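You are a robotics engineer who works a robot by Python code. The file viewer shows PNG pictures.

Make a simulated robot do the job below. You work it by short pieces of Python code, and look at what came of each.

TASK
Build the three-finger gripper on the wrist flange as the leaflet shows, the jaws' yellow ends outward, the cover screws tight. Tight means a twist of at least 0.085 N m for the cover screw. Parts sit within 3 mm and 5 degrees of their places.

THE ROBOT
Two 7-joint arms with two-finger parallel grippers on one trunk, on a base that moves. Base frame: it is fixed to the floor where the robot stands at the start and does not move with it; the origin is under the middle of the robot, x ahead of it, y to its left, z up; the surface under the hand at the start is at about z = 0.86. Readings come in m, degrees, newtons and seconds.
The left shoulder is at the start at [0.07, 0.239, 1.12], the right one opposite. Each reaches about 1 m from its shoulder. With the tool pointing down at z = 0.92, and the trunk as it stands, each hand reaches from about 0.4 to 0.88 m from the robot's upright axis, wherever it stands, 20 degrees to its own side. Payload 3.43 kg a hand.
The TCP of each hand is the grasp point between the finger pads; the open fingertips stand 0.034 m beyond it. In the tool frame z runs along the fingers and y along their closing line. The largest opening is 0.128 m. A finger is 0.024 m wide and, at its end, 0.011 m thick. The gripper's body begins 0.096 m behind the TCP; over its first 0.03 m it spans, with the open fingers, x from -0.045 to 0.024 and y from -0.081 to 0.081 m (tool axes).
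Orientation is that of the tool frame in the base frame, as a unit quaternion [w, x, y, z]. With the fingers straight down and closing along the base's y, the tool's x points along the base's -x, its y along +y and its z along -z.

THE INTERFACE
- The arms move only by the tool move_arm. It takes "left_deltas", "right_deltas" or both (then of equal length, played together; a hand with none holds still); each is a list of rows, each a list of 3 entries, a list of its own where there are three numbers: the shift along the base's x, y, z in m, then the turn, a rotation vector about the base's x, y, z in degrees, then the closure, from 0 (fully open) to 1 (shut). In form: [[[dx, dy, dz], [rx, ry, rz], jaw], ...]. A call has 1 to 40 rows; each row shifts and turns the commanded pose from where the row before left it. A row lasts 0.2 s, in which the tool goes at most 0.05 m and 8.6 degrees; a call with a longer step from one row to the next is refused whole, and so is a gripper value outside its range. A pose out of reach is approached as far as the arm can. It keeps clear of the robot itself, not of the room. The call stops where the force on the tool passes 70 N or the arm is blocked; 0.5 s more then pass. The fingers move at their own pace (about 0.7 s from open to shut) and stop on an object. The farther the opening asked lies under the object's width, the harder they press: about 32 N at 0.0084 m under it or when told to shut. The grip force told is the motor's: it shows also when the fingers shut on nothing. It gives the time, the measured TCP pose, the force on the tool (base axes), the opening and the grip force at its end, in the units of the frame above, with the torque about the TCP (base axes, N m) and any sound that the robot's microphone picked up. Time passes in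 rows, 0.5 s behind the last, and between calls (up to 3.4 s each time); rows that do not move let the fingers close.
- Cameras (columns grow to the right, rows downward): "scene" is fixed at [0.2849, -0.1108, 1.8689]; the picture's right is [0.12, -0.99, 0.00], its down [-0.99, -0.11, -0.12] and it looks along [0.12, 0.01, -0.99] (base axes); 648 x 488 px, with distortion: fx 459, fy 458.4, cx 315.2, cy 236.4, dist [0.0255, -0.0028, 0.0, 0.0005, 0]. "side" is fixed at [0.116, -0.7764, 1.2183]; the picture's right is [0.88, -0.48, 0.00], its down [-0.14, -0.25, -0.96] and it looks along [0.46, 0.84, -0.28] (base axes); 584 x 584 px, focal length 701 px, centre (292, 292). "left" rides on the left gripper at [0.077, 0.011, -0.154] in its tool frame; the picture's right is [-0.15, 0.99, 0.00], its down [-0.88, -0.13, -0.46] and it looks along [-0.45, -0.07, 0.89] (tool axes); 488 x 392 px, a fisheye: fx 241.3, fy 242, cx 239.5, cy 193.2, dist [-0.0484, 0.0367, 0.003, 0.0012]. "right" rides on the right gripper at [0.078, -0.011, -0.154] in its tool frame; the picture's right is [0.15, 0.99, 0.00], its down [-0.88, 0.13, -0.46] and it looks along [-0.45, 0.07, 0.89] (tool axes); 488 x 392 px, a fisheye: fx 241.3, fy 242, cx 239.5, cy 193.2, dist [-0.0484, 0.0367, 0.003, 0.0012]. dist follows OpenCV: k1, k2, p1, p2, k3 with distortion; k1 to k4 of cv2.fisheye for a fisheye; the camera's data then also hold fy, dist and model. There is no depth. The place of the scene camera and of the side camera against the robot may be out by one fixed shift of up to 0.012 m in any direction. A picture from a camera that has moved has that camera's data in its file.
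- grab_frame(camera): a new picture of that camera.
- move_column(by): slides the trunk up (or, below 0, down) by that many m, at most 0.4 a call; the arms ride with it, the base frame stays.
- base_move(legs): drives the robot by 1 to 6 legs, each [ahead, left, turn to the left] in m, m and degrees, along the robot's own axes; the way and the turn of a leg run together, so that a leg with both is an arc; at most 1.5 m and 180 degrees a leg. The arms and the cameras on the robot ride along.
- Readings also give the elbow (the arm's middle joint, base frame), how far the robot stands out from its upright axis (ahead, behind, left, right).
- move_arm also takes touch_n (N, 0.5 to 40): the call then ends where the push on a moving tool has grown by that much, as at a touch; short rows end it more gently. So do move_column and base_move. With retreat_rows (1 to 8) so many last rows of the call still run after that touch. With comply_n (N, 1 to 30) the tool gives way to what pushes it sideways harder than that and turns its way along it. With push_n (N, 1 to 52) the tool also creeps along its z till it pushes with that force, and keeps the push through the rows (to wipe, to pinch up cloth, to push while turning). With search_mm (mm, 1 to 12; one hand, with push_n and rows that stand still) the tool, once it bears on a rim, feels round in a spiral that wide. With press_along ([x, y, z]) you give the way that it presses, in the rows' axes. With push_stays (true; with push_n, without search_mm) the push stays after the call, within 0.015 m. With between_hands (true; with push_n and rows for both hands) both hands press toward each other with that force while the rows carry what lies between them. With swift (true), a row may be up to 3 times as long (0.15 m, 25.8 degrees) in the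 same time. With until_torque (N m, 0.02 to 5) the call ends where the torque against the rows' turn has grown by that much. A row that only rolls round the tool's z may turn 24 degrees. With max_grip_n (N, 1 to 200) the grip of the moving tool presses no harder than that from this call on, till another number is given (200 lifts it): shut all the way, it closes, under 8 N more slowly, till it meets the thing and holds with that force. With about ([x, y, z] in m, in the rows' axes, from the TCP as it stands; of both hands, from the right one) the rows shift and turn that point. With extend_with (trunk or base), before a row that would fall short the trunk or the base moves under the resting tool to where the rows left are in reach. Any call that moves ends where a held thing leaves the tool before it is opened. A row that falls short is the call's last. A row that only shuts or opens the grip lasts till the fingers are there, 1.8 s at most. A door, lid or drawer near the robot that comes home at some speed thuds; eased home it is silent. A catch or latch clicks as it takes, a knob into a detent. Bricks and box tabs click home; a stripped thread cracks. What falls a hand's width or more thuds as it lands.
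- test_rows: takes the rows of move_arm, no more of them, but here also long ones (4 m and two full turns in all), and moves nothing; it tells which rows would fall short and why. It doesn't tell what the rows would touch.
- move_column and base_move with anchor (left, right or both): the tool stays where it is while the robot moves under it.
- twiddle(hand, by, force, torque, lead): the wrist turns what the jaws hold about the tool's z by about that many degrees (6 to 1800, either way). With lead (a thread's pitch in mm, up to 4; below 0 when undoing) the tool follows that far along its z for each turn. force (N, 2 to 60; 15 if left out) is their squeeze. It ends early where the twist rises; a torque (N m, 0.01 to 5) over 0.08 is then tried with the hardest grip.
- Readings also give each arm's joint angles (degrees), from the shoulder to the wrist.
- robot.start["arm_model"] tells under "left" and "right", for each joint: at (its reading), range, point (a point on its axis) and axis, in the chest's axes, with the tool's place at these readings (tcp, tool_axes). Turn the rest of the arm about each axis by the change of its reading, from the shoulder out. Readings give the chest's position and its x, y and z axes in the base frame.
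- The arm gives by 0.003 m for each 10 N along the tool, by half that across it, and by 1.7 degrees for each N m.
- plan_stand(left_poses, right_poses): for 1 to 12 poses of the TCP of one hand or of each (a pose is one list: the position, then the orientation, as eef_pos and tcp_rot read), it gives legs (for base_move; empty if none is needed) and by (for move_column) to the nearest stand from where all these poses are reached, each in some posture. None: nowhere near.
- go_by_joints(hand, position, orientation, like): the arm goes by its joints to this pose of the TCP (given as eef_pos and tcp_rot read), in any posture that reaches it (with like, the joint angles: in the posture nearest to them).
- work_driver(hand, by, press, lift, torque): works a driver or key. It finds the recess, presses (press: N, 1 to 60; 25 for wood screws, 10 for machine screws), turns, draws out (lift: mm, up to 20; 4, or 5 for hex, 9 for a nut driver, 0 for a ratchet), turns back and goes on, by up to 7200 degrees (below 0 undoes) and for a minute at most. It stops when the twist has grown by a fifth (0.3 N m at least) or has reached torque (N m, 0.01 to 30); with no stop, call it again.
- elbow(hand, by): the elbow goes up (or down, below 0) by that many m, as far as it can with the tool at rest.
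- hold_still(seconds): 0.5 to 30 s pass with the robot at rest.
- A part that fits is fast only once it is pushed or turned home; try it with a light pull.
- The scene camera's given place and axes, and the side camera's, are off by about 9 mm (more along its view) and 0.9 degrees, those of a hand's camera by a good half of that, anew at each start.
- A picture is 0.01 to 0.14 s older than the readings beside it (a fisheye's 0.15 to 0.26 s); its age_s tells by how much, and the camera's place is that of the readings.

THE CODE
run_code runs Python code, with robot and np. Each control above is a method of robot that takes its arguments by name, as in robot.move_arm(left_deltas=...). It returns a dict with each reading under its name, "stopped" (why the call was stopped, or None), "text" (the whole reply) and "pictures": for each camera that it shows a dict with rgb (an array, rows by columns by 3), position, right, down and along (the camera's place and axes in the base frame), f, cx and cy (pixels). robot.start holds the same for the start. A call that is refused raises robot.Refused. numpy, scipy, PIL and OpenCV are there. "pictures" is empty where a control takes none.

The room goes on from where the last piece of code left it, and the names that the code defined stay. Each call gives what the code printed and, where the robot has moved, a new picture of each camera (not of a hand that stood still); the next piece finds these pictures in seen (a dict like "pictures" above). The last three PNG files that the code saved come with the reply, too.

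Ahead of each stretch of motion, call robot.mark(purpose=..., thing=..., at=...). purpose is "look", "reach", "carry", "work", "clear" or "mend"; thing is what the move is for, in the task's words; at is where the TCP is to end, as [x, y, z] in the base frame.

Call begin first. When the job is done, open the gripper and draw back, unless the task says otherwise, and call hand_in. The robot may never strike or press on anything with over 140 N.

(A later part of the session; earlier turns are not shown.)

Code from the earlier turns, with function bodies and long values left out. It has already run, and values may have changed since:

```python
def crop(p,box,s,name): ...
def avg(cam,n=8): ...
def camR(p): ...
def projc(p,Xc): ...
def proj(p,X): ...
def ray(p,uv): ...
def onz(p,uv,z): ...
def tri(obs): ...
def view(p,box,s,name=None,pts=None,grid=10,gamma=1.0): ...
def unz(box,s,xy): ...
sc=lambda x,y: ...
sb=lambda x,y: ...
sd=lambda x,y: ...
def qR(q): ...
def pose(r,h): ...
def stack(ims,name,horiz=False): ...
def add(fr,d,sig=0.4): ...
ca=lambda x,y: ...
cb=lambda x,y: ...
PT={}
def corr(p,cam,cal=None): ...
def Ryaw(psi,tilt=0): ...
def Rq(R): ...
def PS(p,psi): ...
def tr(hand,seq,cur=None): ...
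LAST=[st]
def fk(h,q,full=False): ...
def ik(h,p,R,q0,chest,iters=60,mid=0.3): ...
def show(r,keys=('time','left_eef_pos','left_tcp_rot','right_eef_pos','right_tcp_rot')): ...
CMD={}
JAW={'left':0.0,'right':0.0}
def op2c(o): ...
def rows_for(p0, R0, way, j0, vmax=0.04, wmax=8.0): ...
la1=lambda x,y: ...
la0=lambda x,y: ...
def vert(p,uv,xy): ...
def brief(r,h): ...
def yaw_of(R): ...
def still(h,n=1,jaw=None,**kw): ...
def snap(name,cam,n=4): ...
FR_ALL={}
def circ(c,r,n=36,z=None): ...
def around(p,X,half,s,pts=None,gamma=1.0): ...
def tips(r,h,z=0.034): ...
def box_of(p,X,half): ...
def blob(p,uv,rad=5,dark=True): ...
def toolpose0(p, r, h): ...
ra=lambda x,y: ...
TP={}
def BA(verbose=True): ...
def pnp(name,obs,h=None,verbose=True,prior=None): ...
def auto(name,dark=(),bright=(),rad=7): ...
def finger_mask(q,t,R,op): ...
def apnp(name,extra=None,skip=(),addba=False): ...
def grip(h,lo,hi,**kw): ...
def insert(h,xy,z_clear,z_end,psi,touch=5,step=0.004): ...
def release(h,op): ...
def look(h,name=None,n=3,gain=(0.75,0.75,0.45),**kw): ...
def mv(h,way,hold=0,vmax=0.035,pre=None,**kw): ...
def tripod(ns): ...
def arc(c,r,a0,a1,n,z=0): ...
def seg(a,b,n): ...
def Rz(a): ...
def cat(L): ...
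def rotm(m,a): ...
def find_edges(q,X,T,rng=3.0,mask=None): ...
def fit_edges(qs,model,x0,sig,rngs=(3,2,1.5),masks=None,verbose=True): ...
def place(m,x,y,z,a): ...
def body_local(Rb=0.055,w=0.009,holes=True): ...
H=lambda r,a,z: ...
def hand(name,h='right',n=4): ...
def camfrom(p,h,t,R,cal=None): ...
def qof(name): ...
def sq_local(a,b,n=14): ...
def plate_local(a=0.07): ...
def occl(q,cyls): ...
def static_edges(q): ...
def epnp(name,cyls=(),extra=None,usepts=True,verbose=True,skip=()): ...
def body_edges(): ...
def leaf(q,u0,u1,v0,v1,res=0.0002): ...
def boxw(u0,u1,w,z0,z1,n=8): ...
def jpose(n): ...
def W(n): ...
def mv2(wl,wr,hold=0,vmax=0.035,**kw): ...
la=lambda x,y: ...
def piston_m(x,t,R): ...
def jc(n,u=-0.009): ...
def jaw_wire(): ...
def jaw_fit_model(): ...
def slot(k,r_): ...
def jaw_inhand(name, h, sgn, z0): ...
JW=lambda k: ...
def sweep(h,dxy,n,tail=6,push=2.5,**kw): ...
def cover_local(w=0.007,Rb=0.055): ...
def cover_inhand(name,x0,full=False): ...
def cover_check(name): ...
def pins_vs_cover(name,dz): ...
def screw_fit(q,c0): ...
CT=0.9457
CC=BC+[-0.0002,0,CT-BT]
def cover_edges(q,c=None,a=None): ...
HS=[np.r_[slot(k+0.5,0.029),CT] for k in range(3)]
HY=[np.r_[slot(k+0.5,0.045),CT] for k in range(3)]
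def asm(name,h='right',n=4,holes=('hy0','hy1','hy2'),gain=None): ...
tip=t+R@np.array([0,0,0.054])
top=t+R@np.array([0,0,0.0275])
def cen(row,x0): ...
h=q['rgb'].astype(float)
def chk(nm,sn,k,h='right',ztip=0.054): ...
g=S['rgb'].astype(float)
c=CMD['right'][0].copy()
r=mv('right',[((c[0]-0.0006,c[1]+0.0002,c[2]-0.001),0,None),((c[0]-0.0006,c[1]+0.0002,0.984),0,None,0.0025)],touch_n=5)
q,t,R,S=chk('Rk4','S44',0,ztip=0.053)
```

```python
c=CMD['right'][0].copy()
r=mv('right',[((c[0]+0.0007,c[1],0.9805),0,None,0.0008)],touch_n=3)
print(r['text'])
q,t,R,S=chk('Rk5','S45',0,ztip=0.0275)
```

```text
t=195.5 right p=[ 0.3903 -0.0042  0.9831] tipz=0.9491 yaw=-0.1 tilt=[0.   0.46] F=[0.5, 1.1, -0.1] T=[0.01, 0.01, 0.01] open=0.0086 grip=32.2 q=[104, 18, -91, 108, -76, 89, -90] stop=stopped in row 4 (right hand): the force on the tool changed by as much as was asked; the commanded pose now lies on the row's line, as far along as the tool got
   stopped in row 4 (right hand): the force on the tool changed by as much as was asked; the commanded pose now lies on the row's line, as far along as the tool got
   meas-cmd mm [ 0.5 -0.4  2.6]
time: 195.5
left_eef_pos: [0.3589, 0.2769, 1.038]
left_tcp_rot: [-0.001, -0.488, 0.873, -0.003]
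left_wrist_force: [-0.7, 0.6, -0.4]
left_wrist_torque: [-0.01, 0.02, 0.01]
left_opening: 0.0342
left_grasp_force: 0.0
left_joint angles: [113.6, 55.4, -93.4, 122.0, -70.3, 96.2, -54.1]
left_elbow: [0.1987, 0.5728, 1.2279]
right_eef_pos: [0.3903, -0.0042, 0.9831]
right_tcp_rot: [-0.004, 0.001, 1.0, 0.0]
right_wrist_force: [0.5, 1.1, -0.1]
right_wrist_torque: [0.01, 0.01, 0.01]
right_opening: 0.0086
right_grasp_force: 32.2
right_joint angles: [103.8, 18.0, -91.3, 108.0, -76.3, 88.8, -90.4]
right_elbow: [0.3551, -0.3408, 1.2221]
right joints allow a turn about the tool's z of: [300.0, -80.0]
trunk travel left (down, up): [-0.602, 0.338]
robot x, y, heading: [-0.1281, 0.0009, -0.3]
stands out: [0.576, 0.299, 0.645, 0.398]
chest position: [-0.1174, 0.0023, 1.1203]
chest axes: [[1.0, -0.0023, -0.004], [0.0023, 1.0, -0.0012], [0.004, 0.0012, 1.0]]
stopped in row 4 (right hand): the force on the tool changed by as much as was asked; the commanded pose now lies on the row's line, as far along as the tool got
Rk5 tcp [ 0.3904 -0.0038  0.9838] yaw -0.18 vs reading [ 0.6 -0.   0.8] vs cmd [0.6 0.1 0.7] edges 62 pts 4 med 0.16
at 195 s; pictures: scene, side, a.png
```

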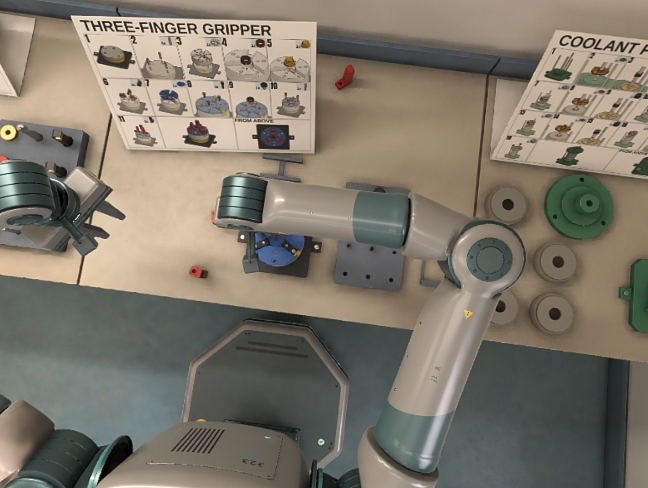

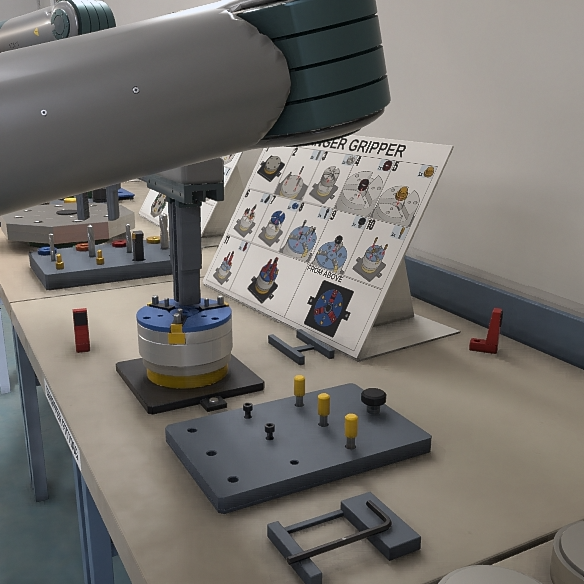

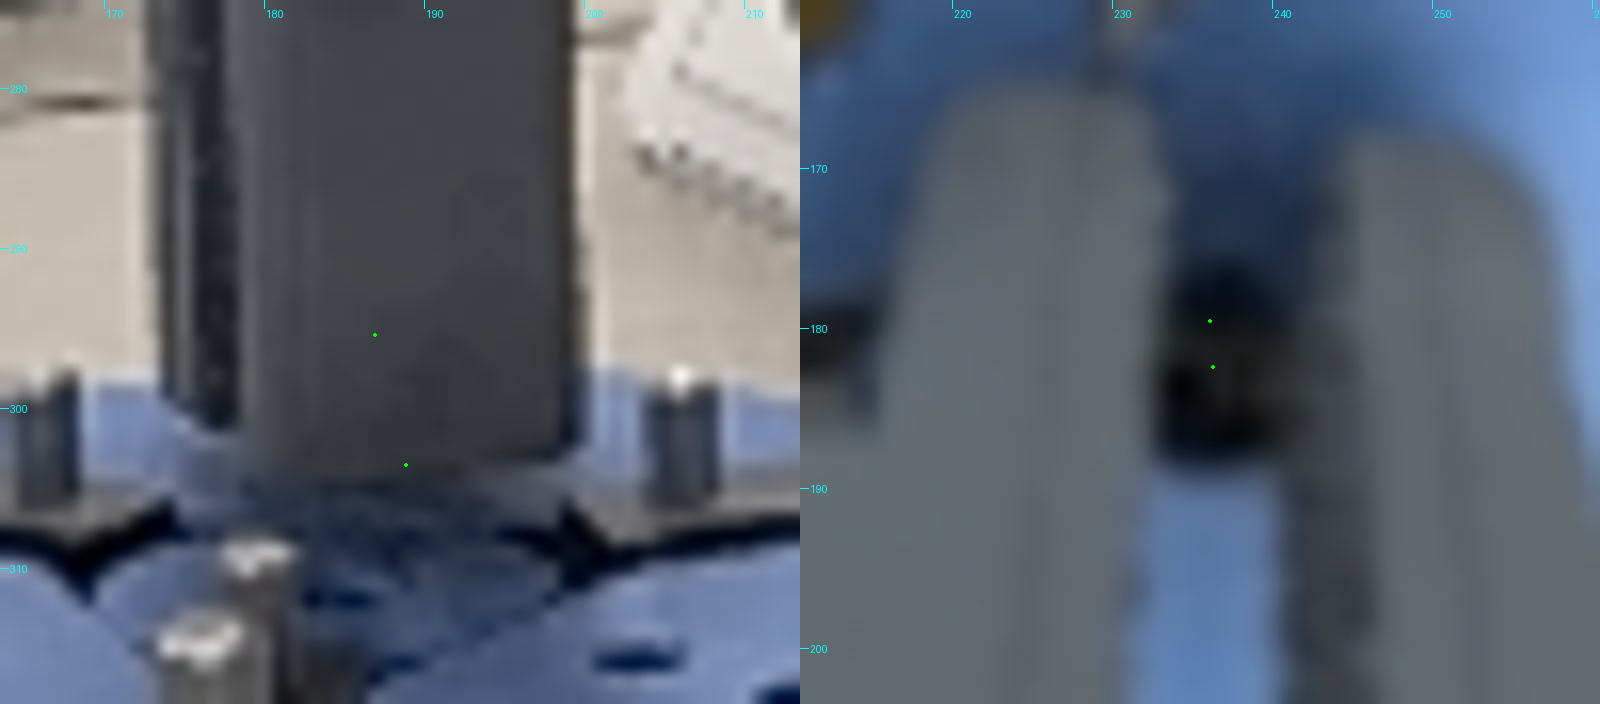

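```python
robot.mark(purpose='work',thing='first cover screw',at=[0.392,-0.0038,0.983])
c=CMD['right'][0].copy(); print(c)
release('right',0.0166)
r=mv('right',[((c[0]+0.0015,c[1],c[2]),0,None)],hold=0)
q,t,R,S=chk('Rk6','S46',0,ztip=0.0275)
```

```text
[ 0.3898 -0.0038  0.9831]
t=196.1 right p=[ 0.3898 -0.0046  0.9833] tipz=0.9493 yaw=0.0 tilt=[-0.11  0.23] F=[0.2, 0.3, -0.2] T=[-0.03, 0.01, -0.01] open=0.0165 grip=0.0 q=[104, 18, -91, 108, -77, 89, -90] stop=None
t=196.8 right p=[ 0.391  -0.0029  0.9824] tipz=0.9484 yaw=0.0 tilt=[-0.11  0.23] F=[-0.4, -0.4, 0.6] T=[0.0, -0.01, 0.02] open=0.0165 grip=0.1 q=[104, 18, -91, 108, -77, 89, -90] stop=None
   meas-cmd mm [-0.3  0.9 -0.7]
Rk6 tcp [ 0.3906 -0.0033  0.9833] yaw -0.1 vs reading [-0.7 -0.6  0.8] vs cmd [-0.6  0.5  0.2] edges 62 pts 4 med 0.2
at 197 s; pictures: scene, right, side, a.png
```

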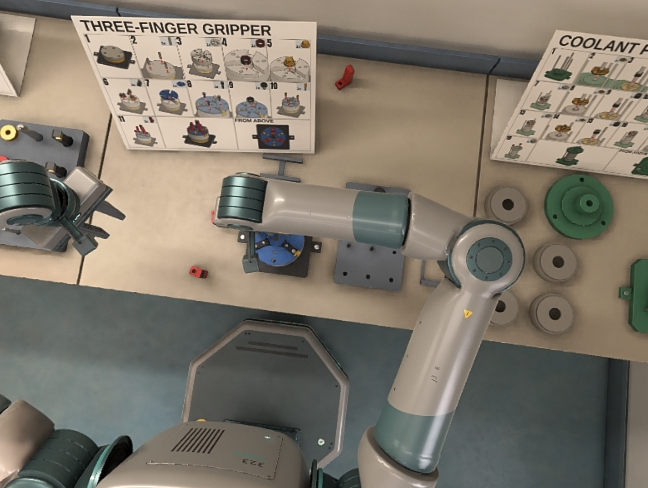

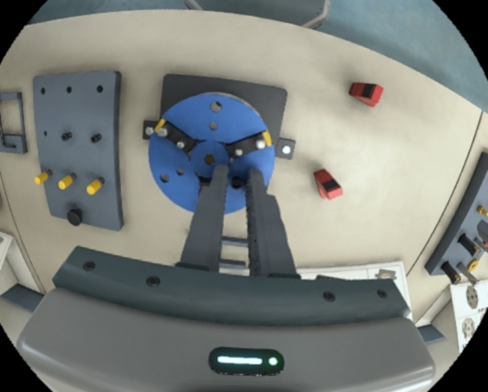

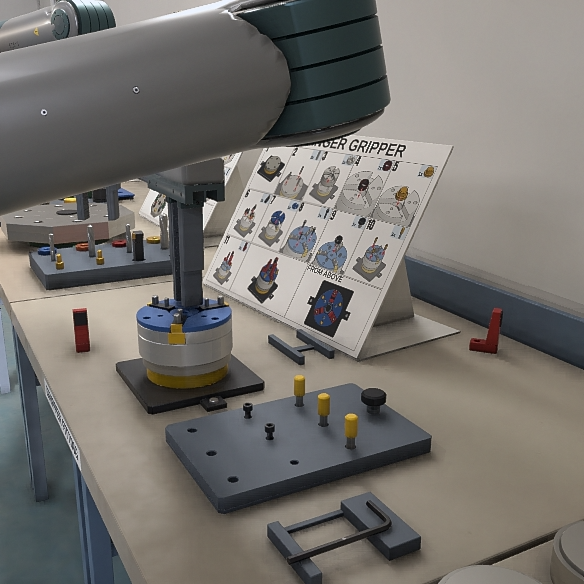

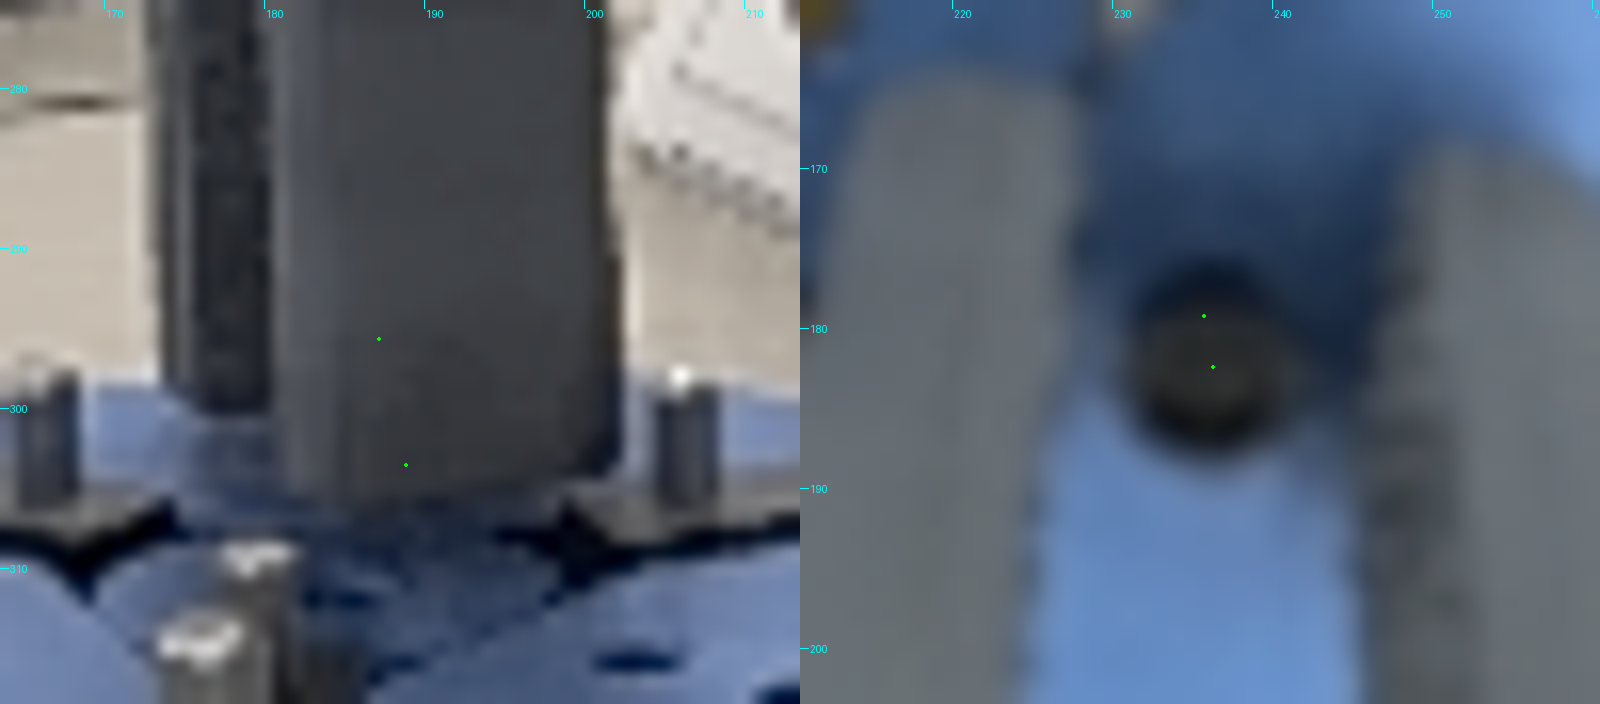

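```python
r=robot.twiddle(hand='right',by=720,force=15,torque=0.11,lead=0.2); LAST[0]=r
print(r['text'])
print({k:v for k,v in r.items() if k not in('text','pictures') and not k.startswith(('left','right_'))})
q,t,R,S=chk('Rk7','S47',0,ztip=0.0275)
```

```text
time: 234.7
left_eef_pos: [0.3589, 0.2768, 1.0381]
left_tcp_rot: [-0.001, -0.488, 0.873, -0.003]
left_wrist_force: [0.5, 0.4, 0.3]
left_mean force: [-0.33, 0.31, -0.23]
left_wrist_torque: [-0.01, -0.02, 0.0]
left_opening: 0.0342
left_grasp_force: 0.1
left_joint angles: [113.5, 55.4, -93.4, 122.1, -70.4, 96.1, -54.1]
left_elbow: [0.1987, 0.5728, 1.2279]
right_eef_pos: [0.3922, -0.0039, 0.9812]
right_tcp_rot: [0.004, 1.0, -0.004, -0.003]
right_wrist_force: [0.5, -1.2, 0.1]
right_mean force: [-0.32, 0.2, 0.44]
right_wrist_torque: [0.01, 0.01, 0.01]
right_opening: 0.0158
right_grasp_force: 0.0
right_joint angles: [111.9, 16.8, -101.6, 107.6, -71.2, 79.8, 87.2]
right_elbow: [0.3402, -0.3347, 1.2739]
trunk travel left (down, up): [-0.602, 0.338]
robot x, y, heading: [-0.128, 0.0009, -0.3]
stands out: [0.616, 0.299, 0.646, 0.397]
chest position: [-0.1183, 0.0005, 1.1222]
chest axes: [[1.0, -0.0023, -0.004], [0.0023, 1.0, -0.0011], [0.004, 0.0011, 1.0]]
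fingers rolled: 720.0
strokes: 5
{'stopped': None, 'time': 234.7, 'trunk travel left (down, up)': [-0.602, 0.338], 'robot x, y, heading': [-0.128, 0.0009, -0.3], 'stands out': [0.616, 0.299, 0.646, 0.397], 'chest position': [-0.1183, 0.0005, 1.1222], 'chest axes': [[1.0, -0.0023, -0.004], [0.0023, 1.0, -0.0011], [0.004, 0.0011, 1.0]], 'fingers rolled': 720.0, 'strokes': 5}
Rk7 tcp [ 0.3926 -0.0022  0.9833] yaw 179.49 vs reading [0.3 0.9 1.5] vs cmd [1.3 1.6 0.2] edges 50 pts 4 med 0.26
at 235 s; pictures: scene, right, side, a.png
```

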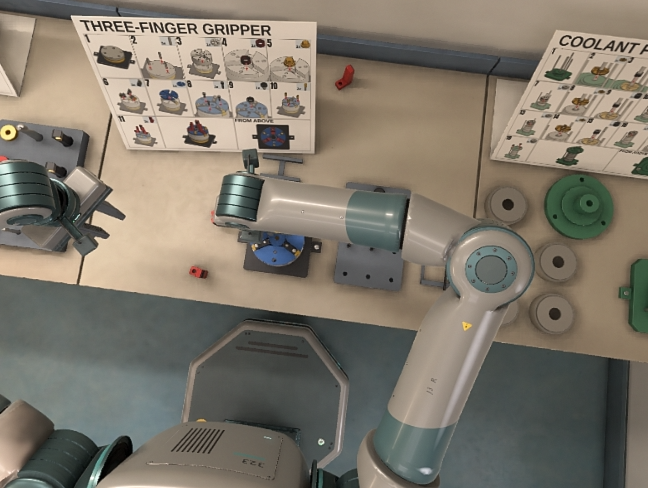

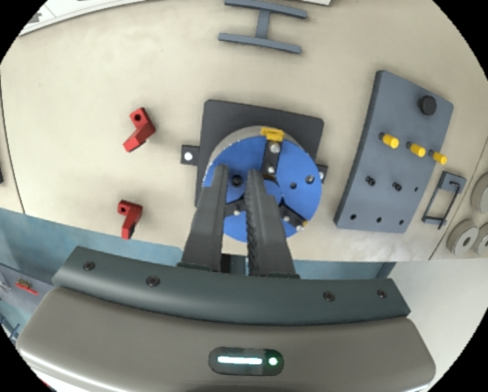

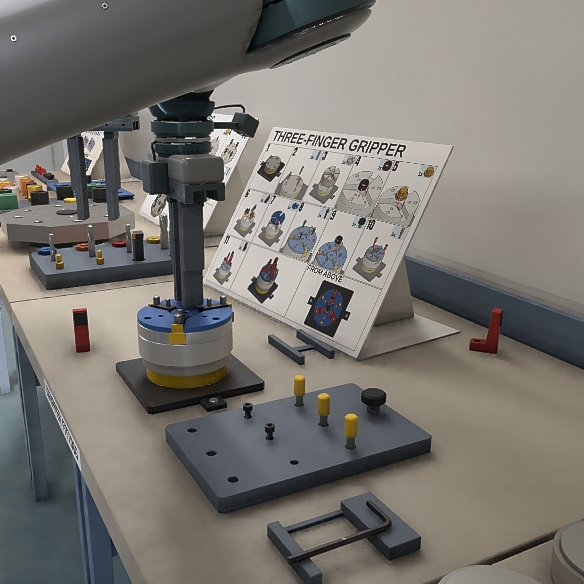

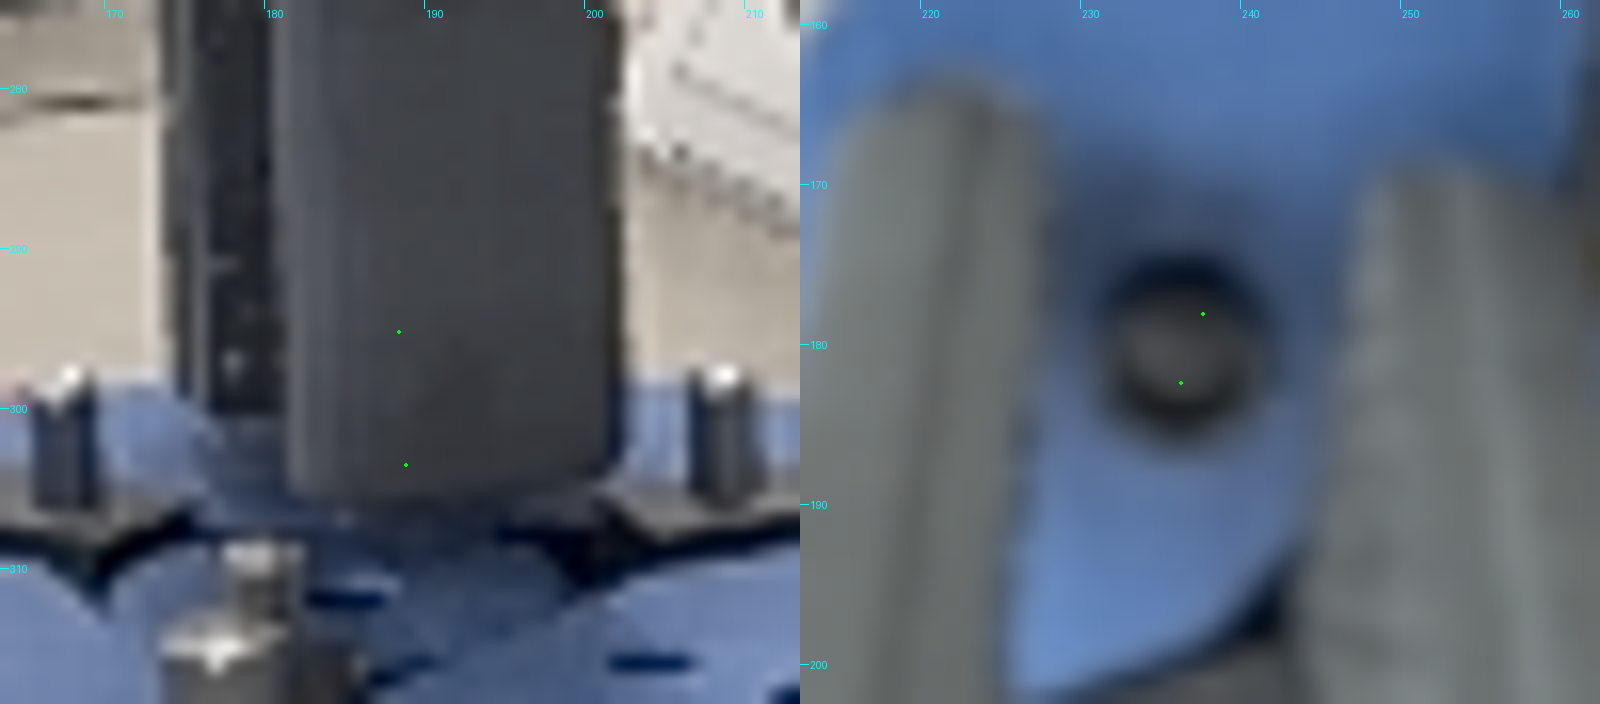

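```python
Sb=corr(FR_ALL['S46'][1],'side'); Sa=S
a=view(Sb,(128,285,248,360),7); b=view(Sa,(128,285,248,360),7)
stack([a,b],'a.png')
pts=np.array([[*slot(k,r_),0.9575] for k in range(3) for r_ in (0.027,0.045)])
qb,_,_=qof('Rk6')
a=around(qb,CC,(75,75),6,pts=pts,gamma=0.8); b=around(q,CC,(75,75),6,pts=pts,gamma=0.8)
stack([a,b],'b.png',True)
print(proj(S,pts))
```

```text
[[205.988  298.315 ]
 [220.1448 296.2064]
 [166.5033 297.8307]
 [155.0117 295.4131]
 [179.995  308.8697]
 [177.0223 314.0167]]
at 235 s; pictures: a.png, b.png
```

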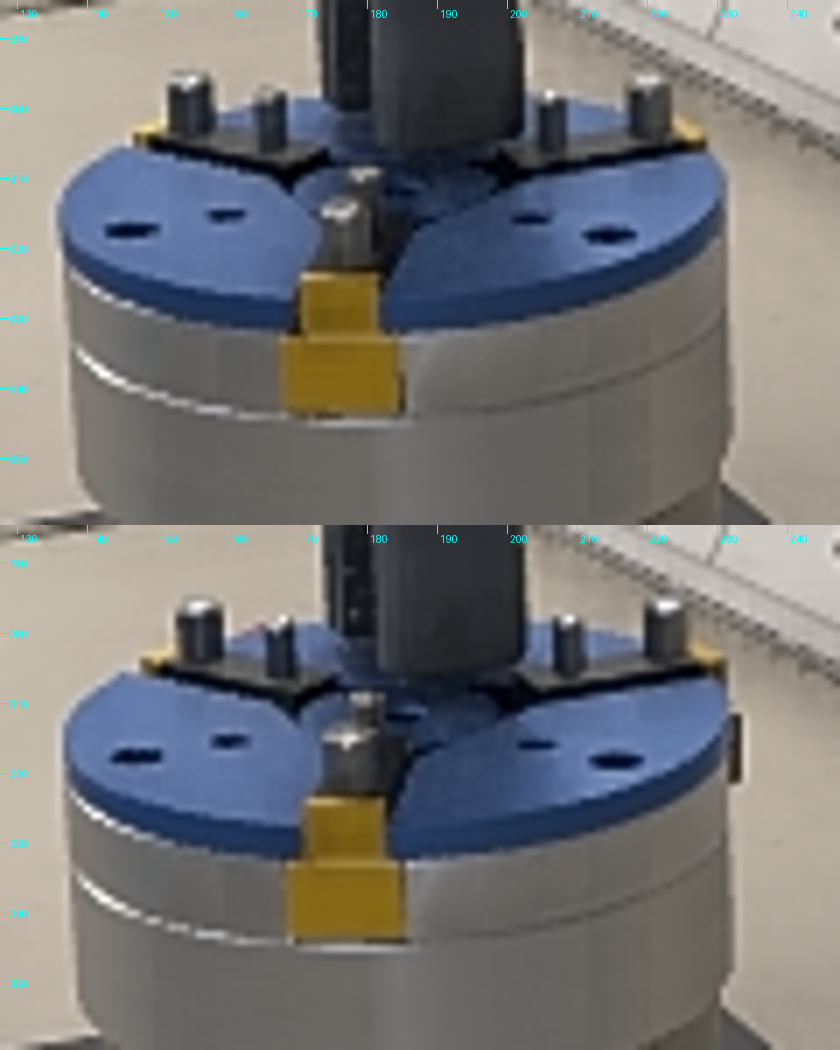

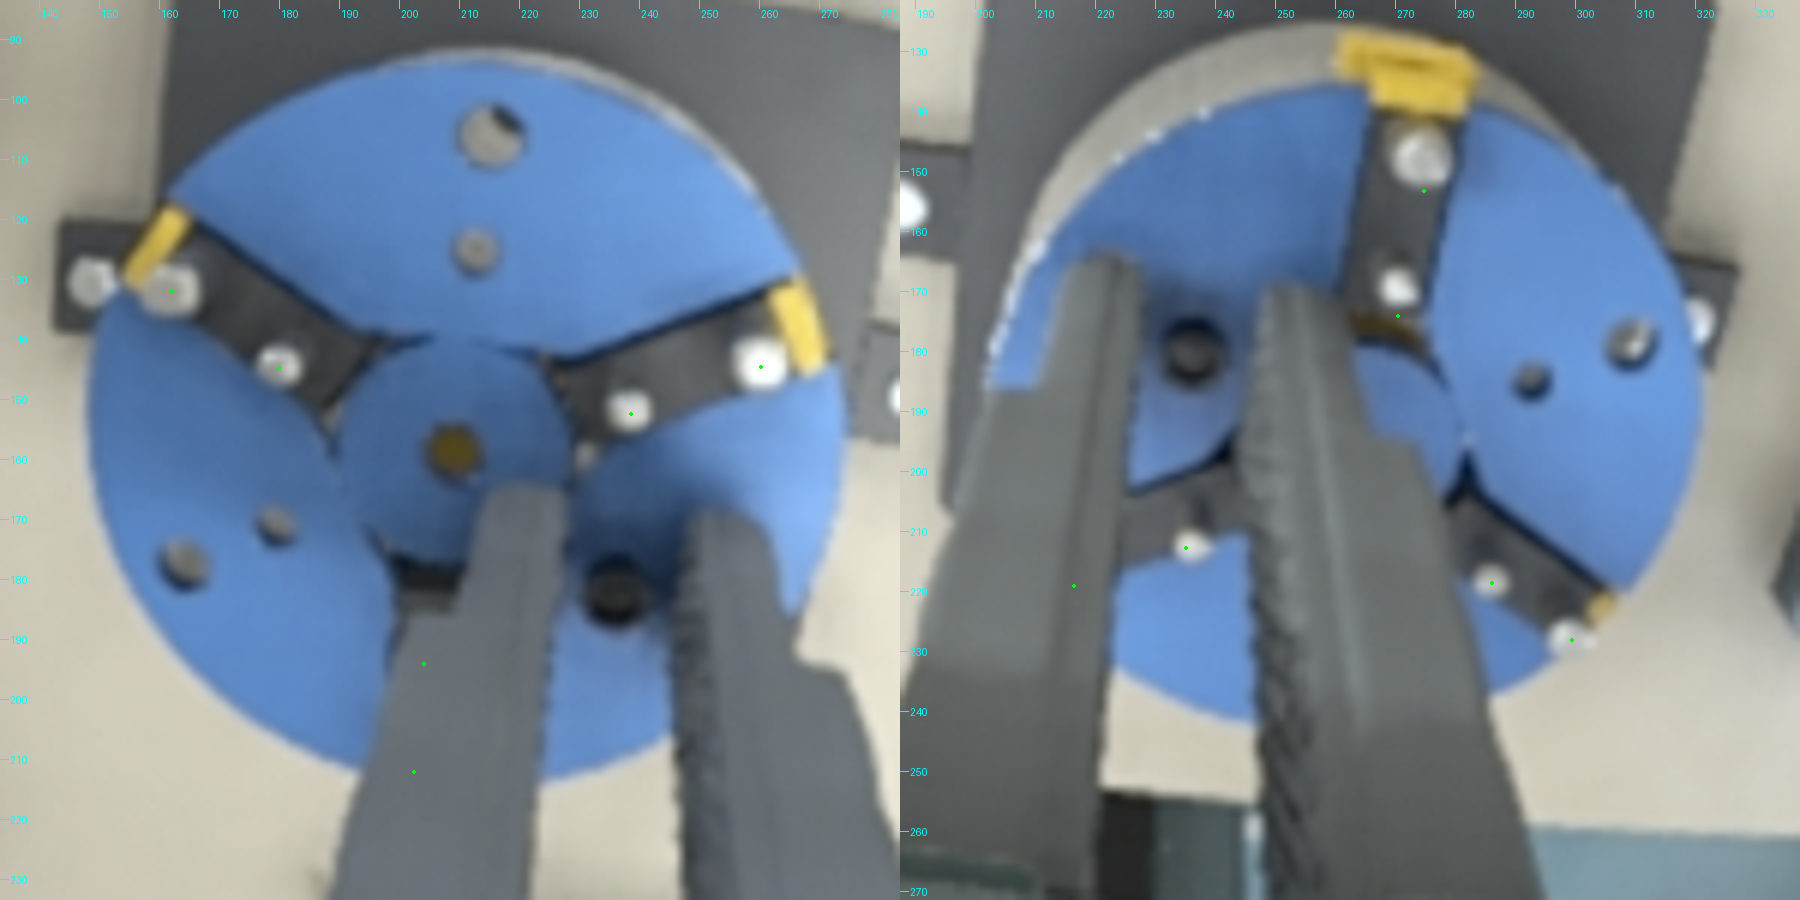

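```python
def ftip(t,R,op,th=0.011,z=0.034):
    P=[]
    for s in(-1,1):
        for a,b in(((-.012,op/2),(.012,op/2)),((-.012,op/2+th),(.012,op/2+th)),((-.012,op/2),(-.012,op/2+th)),((.012,op/2),(.012,op/2+th))):
            for u in np.linspace(0,1,9): P.append(t+R@np.array([a[0]+(b[0]-a[0])*u,s*(a[1]+(b[1]-a[1])*u),z]))
    return np.array(P)
ims=[]
for nm,sn in(('Rk5','S45'),('Rk6','S46'),('Rk7','S47')):
    c_,p_,r_=FR_ALL[nm]; t_,R_=TP[(r_['time'],'right')]; Sx=corr(FR_ALL[sn][1],'side')
    ims.append(around(Sx,HS[0],(45,16),14,pts=np.r_[ftip(t_,R_,r_['right_opening']),JW(0),JW(1)],gamma=0.7))
stack(ims,'a.png')
ims=[]
for n in('scr1','scr2'):
    X=np.array([*PT[n][:2],0.8897])
    ims.append(around(S,X-[0,0,0.006],(12,14),24,pts=np.r_[circ(X[:2],0.0047,0.8897) if 0 else np.array([[X[0]+.0047*np.cos(a),X[1]+.0047*np.sin(a),z] for a in np.linspace(0,6.28,16) for z in(0.8897,0.8837)])],gamma=0.7))
stack(ims,'b.png',True)
```

```text
at 235 s; pictures: a.png, b.png
```

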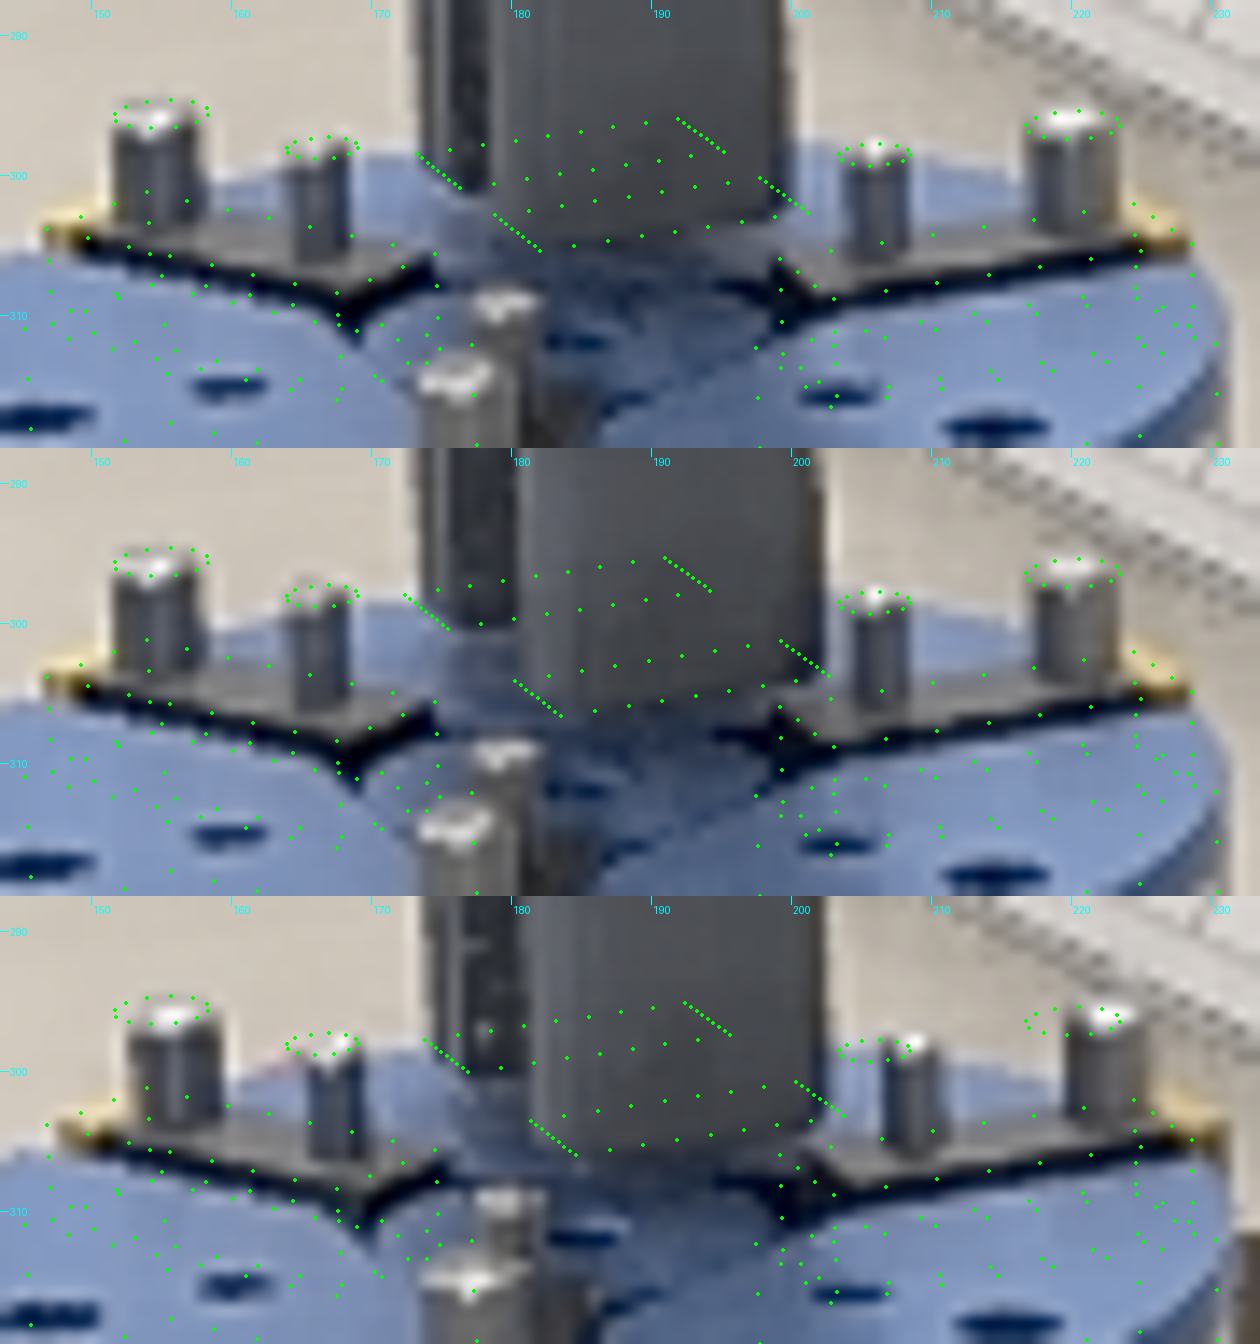

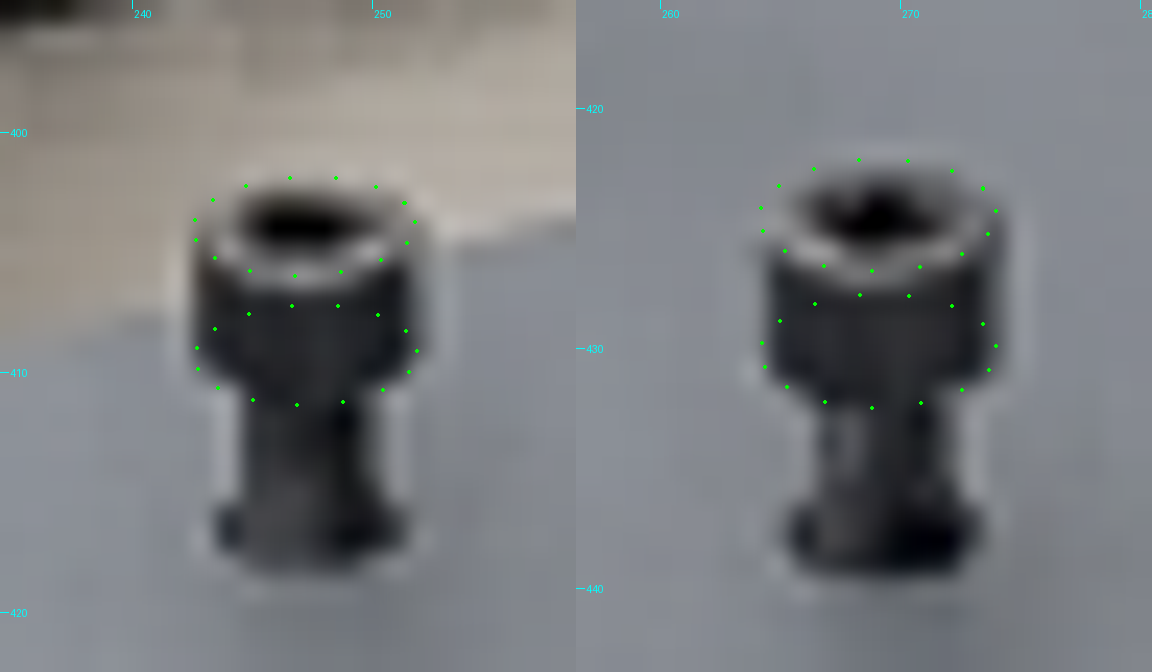

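```python
def roll(deg,jaw,step=23.5):
    n=int(np.ceil(abs(deg)/step)); return [[[0,0,0],[0,0,float(deg/n)],float(jaw)]]*n
def row(d,jaw): return [[[float(x) for x in d],[0,0,0],float(jaw)]]
JO=op2c(0.0140)
JAW['right']=op2c(0.0158)
rows=row((0,0,0.003),JAW['right'])+roll(242,JAW['right'])+row((0,0,-0.003),JAW['right'])
print(robot.test_rows(right_deltas=rows)['text'][-300:])
r=robot.move_arm(right_deltas=rows); LAST[0]=r; brief(r,'right')
CMD['right']=[np.array([0.3913,-0.0038,0.9827]),Ryaw(62)]
def head_view(k,nm,sn,h='right'):
    q,t,R=asm(nm,h); S=snap(sn,'side',6)
    pts=np.array([[HS[k][0],HS[k][1],CT+d] for d in(0,0.006,0.010)])
    a=around(S,HS[k]+[0,0,0.004],(25,16),16,pts=np.r_[pts,ftip(t,R,LAST[0][h+'_opening'])[::4]],gamma=0.7)
    b=around(q,HS[k]+[0,0,0.006],(25,16),16,pts=np.r_[pts,[t+R@np.array([0,0,t[2]-0.953])]],gamma=0.8)
    stack([a,b],'a.png',True); return q,t,R,S
q,t,R,S=head_view(0,'Rk8','S48')
```

```text
every row is in reach
t=237.7 right p=[ 0.3935 -0.0045  0.9842] tipz=0.9502 yaw=61.8 tilt=[0.37 0.49] F=[-0.4, 1.0, 0.5] T=[-0.02, 0.02, 0.0] open=0.0158 grip=0.1 q=[97, 18, -83, 107, -80, 97, -151] stop=None
Rk8 tcp [ 0.3932 -0.0026  0.9838] yaw 61.33 vs reading [-0.1  2.   0.4] vs cmd [1.9 1.2 1.1] edges 69 pts 1 med 0.12
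at 238 s; pictures: scene, right, side, a.png
```

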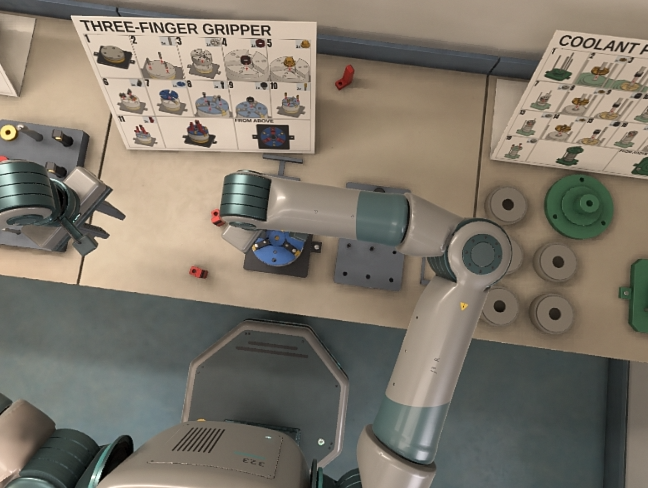

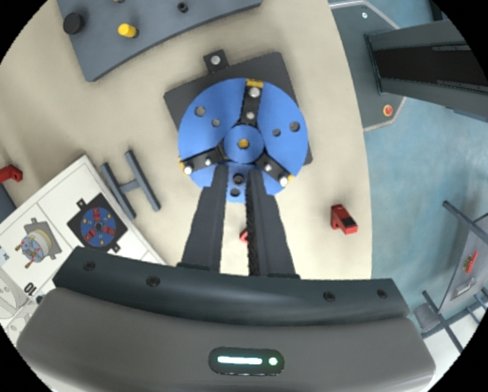

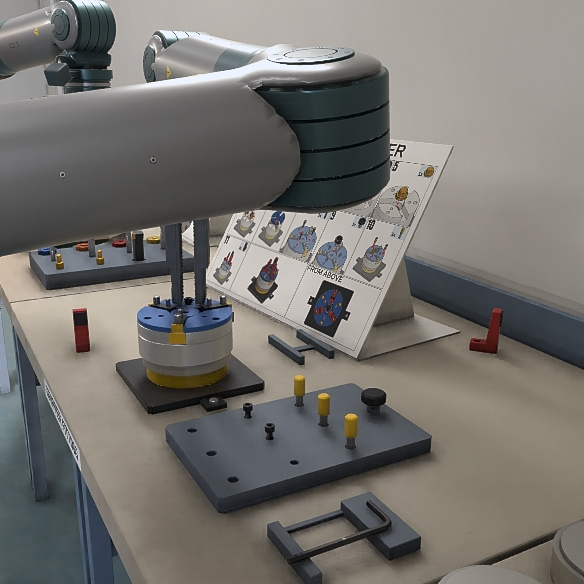

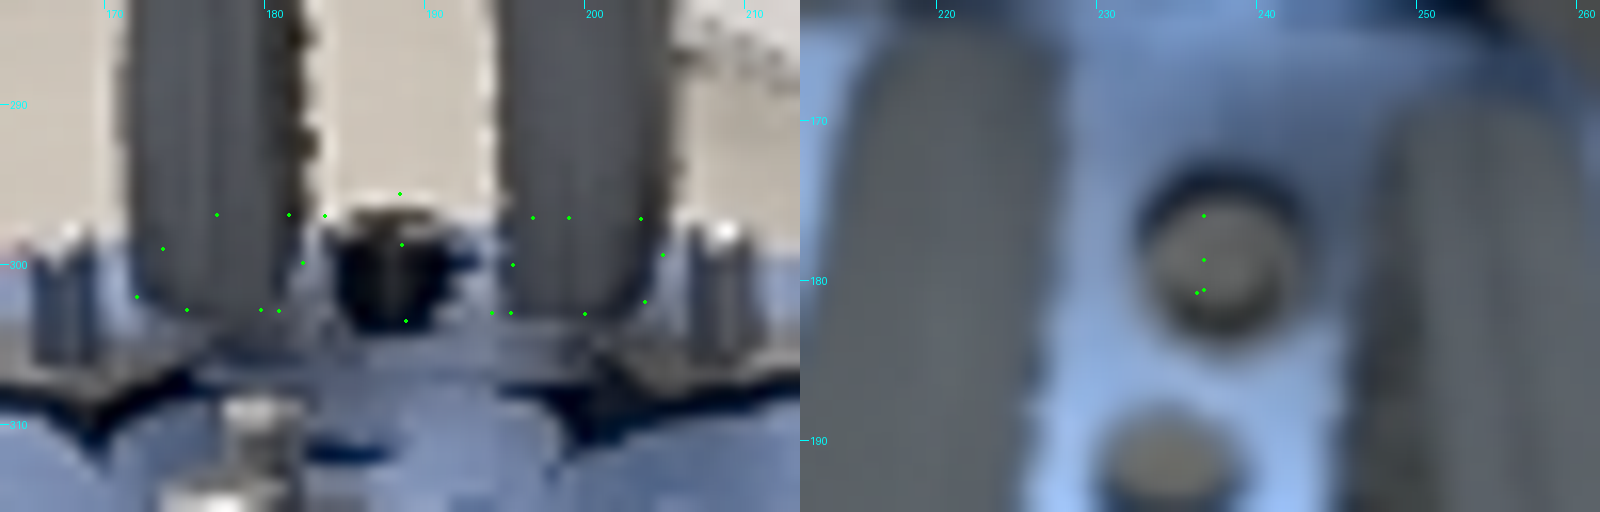

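```python
def turn(h,deg,tq,step=23.5,**kw):
    JAW[h]=1.0
    r=robot.move_arm(**{h+'_deltas':roll(-deg,1.0,step)},until_torque=tq,**kw); LAST[0]=r; brief(r,h); return r
def back(h,deg,d=(0,0,0),lift=0.003):
    JAW[h]=JO
    rows=row((0,0,0),JO)+row((0,0,lift),JO)+roll(deg,JO)+row(np.array(d)+(0,0,-lift),JO)
    r=robot.move_arm(**{h+'_deltas':rows}); LAST[0]=r; brief(r,h); CMD[h][0]=CMD[h][0]+d; return r
d=np.array([-0.001,-0.0005,0]); CMD['right'][0]+=d
r=robot.move_arm(right_deltas=row(d,JAW['right'])+row((0,0,0),1.0)); LAST[0]=r; brief(r,'right'); JAW['right']=1.0
assert 0.007<r['right_opening']<0.011
r=turn('right',300,0.07)
if not r['stopped']:
    back('right',300)
    q,t,R,S=head_view(0,'Rk9','S49')
```

```text
t=238.4 right p=[ 0.3916 -0.0038  0.9828] tipz=0.9488 yaw=61.8 tilt=[0.45 0.14] F=[0.9, 0.6, 2.0] T=[0.04, 0.08, 0.03] open=0.0082 grip=32.0 q=[97, 18, -83, 108, -81, 96, -151] stop=None
t=241.6 right p=[ 0.3911 -0.003   0.9821] tipz=0.9481 yaw=121.3 tilt=[0.07 0.36] F=[-0.3, 2.7, 0.9] T=[0.21, -0.05, 0.0] open=0.0082 grip=31.8 q=[116, 16, -107, 108, -68, 74, 143] stop=None
t=245.7 right p=[ 0.3908 -0.0034  0.9821] tipz=0.9481 yaw=61.6 tilt=[0.55 0.19] F=[0.1, 0.5, 0.4] T=[0.01, 0.01, 0.01] open=0.0145 grip=0.0 q=[96, 18, -81, 108, -81, 97, -150] stop=None
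Rk9 tcp [ 0.3915 -0.0023  0.9819] yaw 61.57 vs reading [0.6 1.6 0.4] vs cmd [ 1.2  2.  -0.8] edges 69 pts 1 med 0.16
at 246 s; pictures: scene, side, a.png
```

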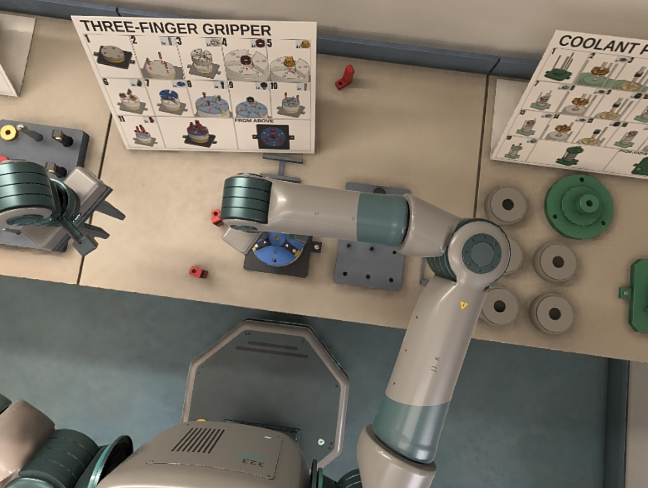

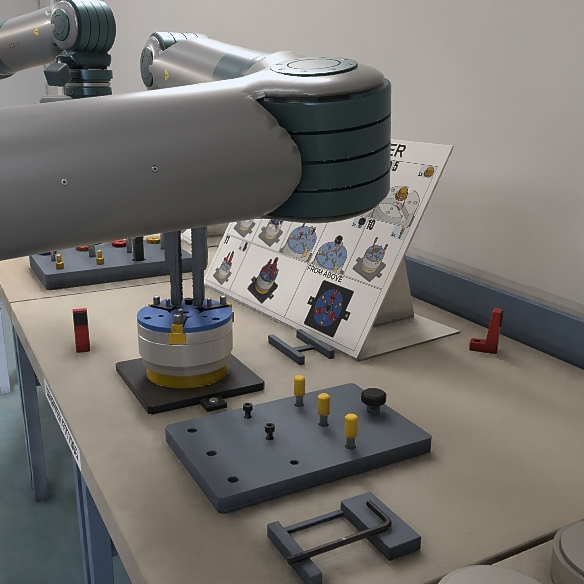

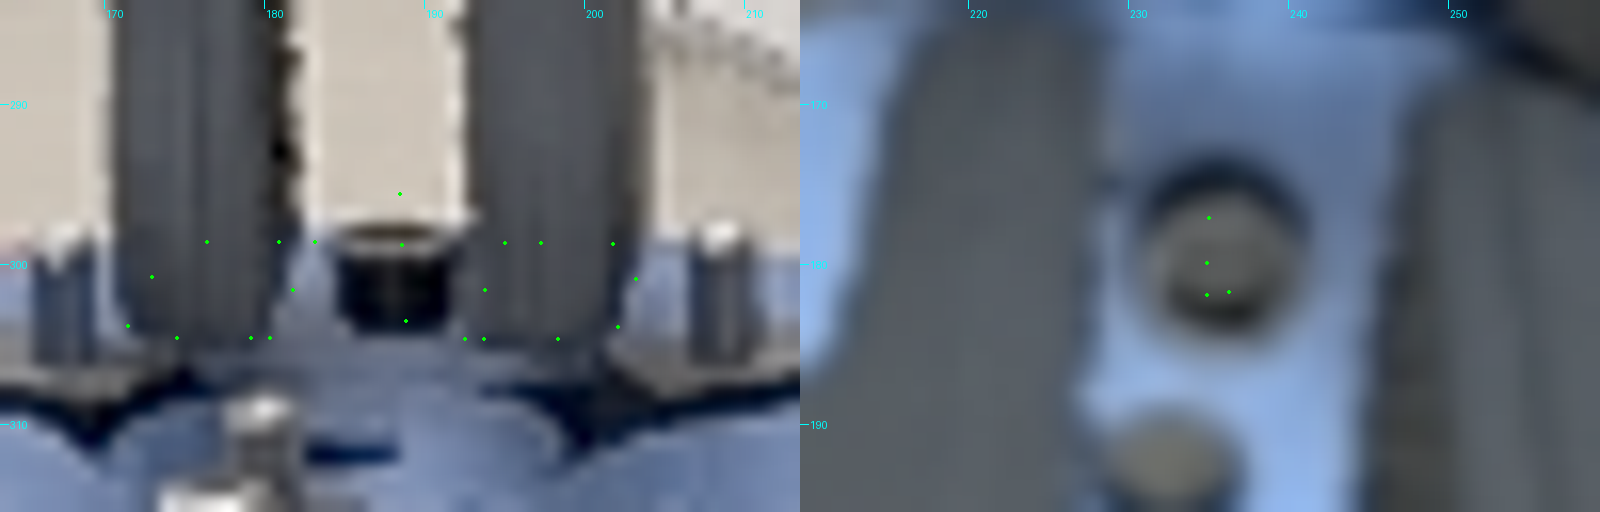

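```python
d=np.array([0.0003,-0.0003,0.0008]); CMD['right'][0]+=d
r=robot.move_arm(right_deltas=row(d,JAW['right'])+row((0,0,0),1.0)); LAST[0]=r; brief(r,'right'); JAW['right']=1.0
assert 0.007<r['right_opening']<0.011
r=robot.move_arm(right_deltas=roll(-180,1.0)+roll(-120,1.0,12),until_torque=0.07); LAST[0]=r; brief(r,'right')
if not r['stopped']:
    back('right',300)
    q,t,R,S=head_view(0,'Rk10','S50')
else: print(r['text'])
```

```text
t=246.3 right p=[ 0.3911 -0.0054  0.9824] tipz=0.9484 yaw=61.6 tilt=[0.55 0.19] F=[1.4, 0.5, 0.4] T=[0.04, -0.06, 0.01] open=0.0083 grip=31.9 q=[96, 18, -81, 108, -81, 97, -150] stop=None
t=250.5 right p=[ 0.3913 -0.0058  0.9821] tipz=0.9481 yaw=121.4 tilt=[-0.28  0.68] F=[0.7, -0.6, -2.6] T=[-0.05, -0.03, 0.01] open=0.0083 grip=32.0 q=[116, 16, -106, 108, -68, 76, 143] stop=None
t=254.2 right p=[ 0.3913 -0.0052  0.9834] tipz=0.9494 yaw=61.6 tilt=[0.65 0.25] F=[-0.5, 0.4, -0.1] T=[-0.01, 0.0, 0.0] open=0.0144 grip=0.0 q=[96, 18, -81, 108, -81, 98, -150] stop=None
Rk10 tcp [ 0.3916 -0.0022  0.9841] yaw 61.7 vs reading [-0.1  2.7  0.2] vs cmd [1.  2.4 0.6] edges 65 pts 1 med 0.1
at 254 s; pictures: scene, side, a.png
```

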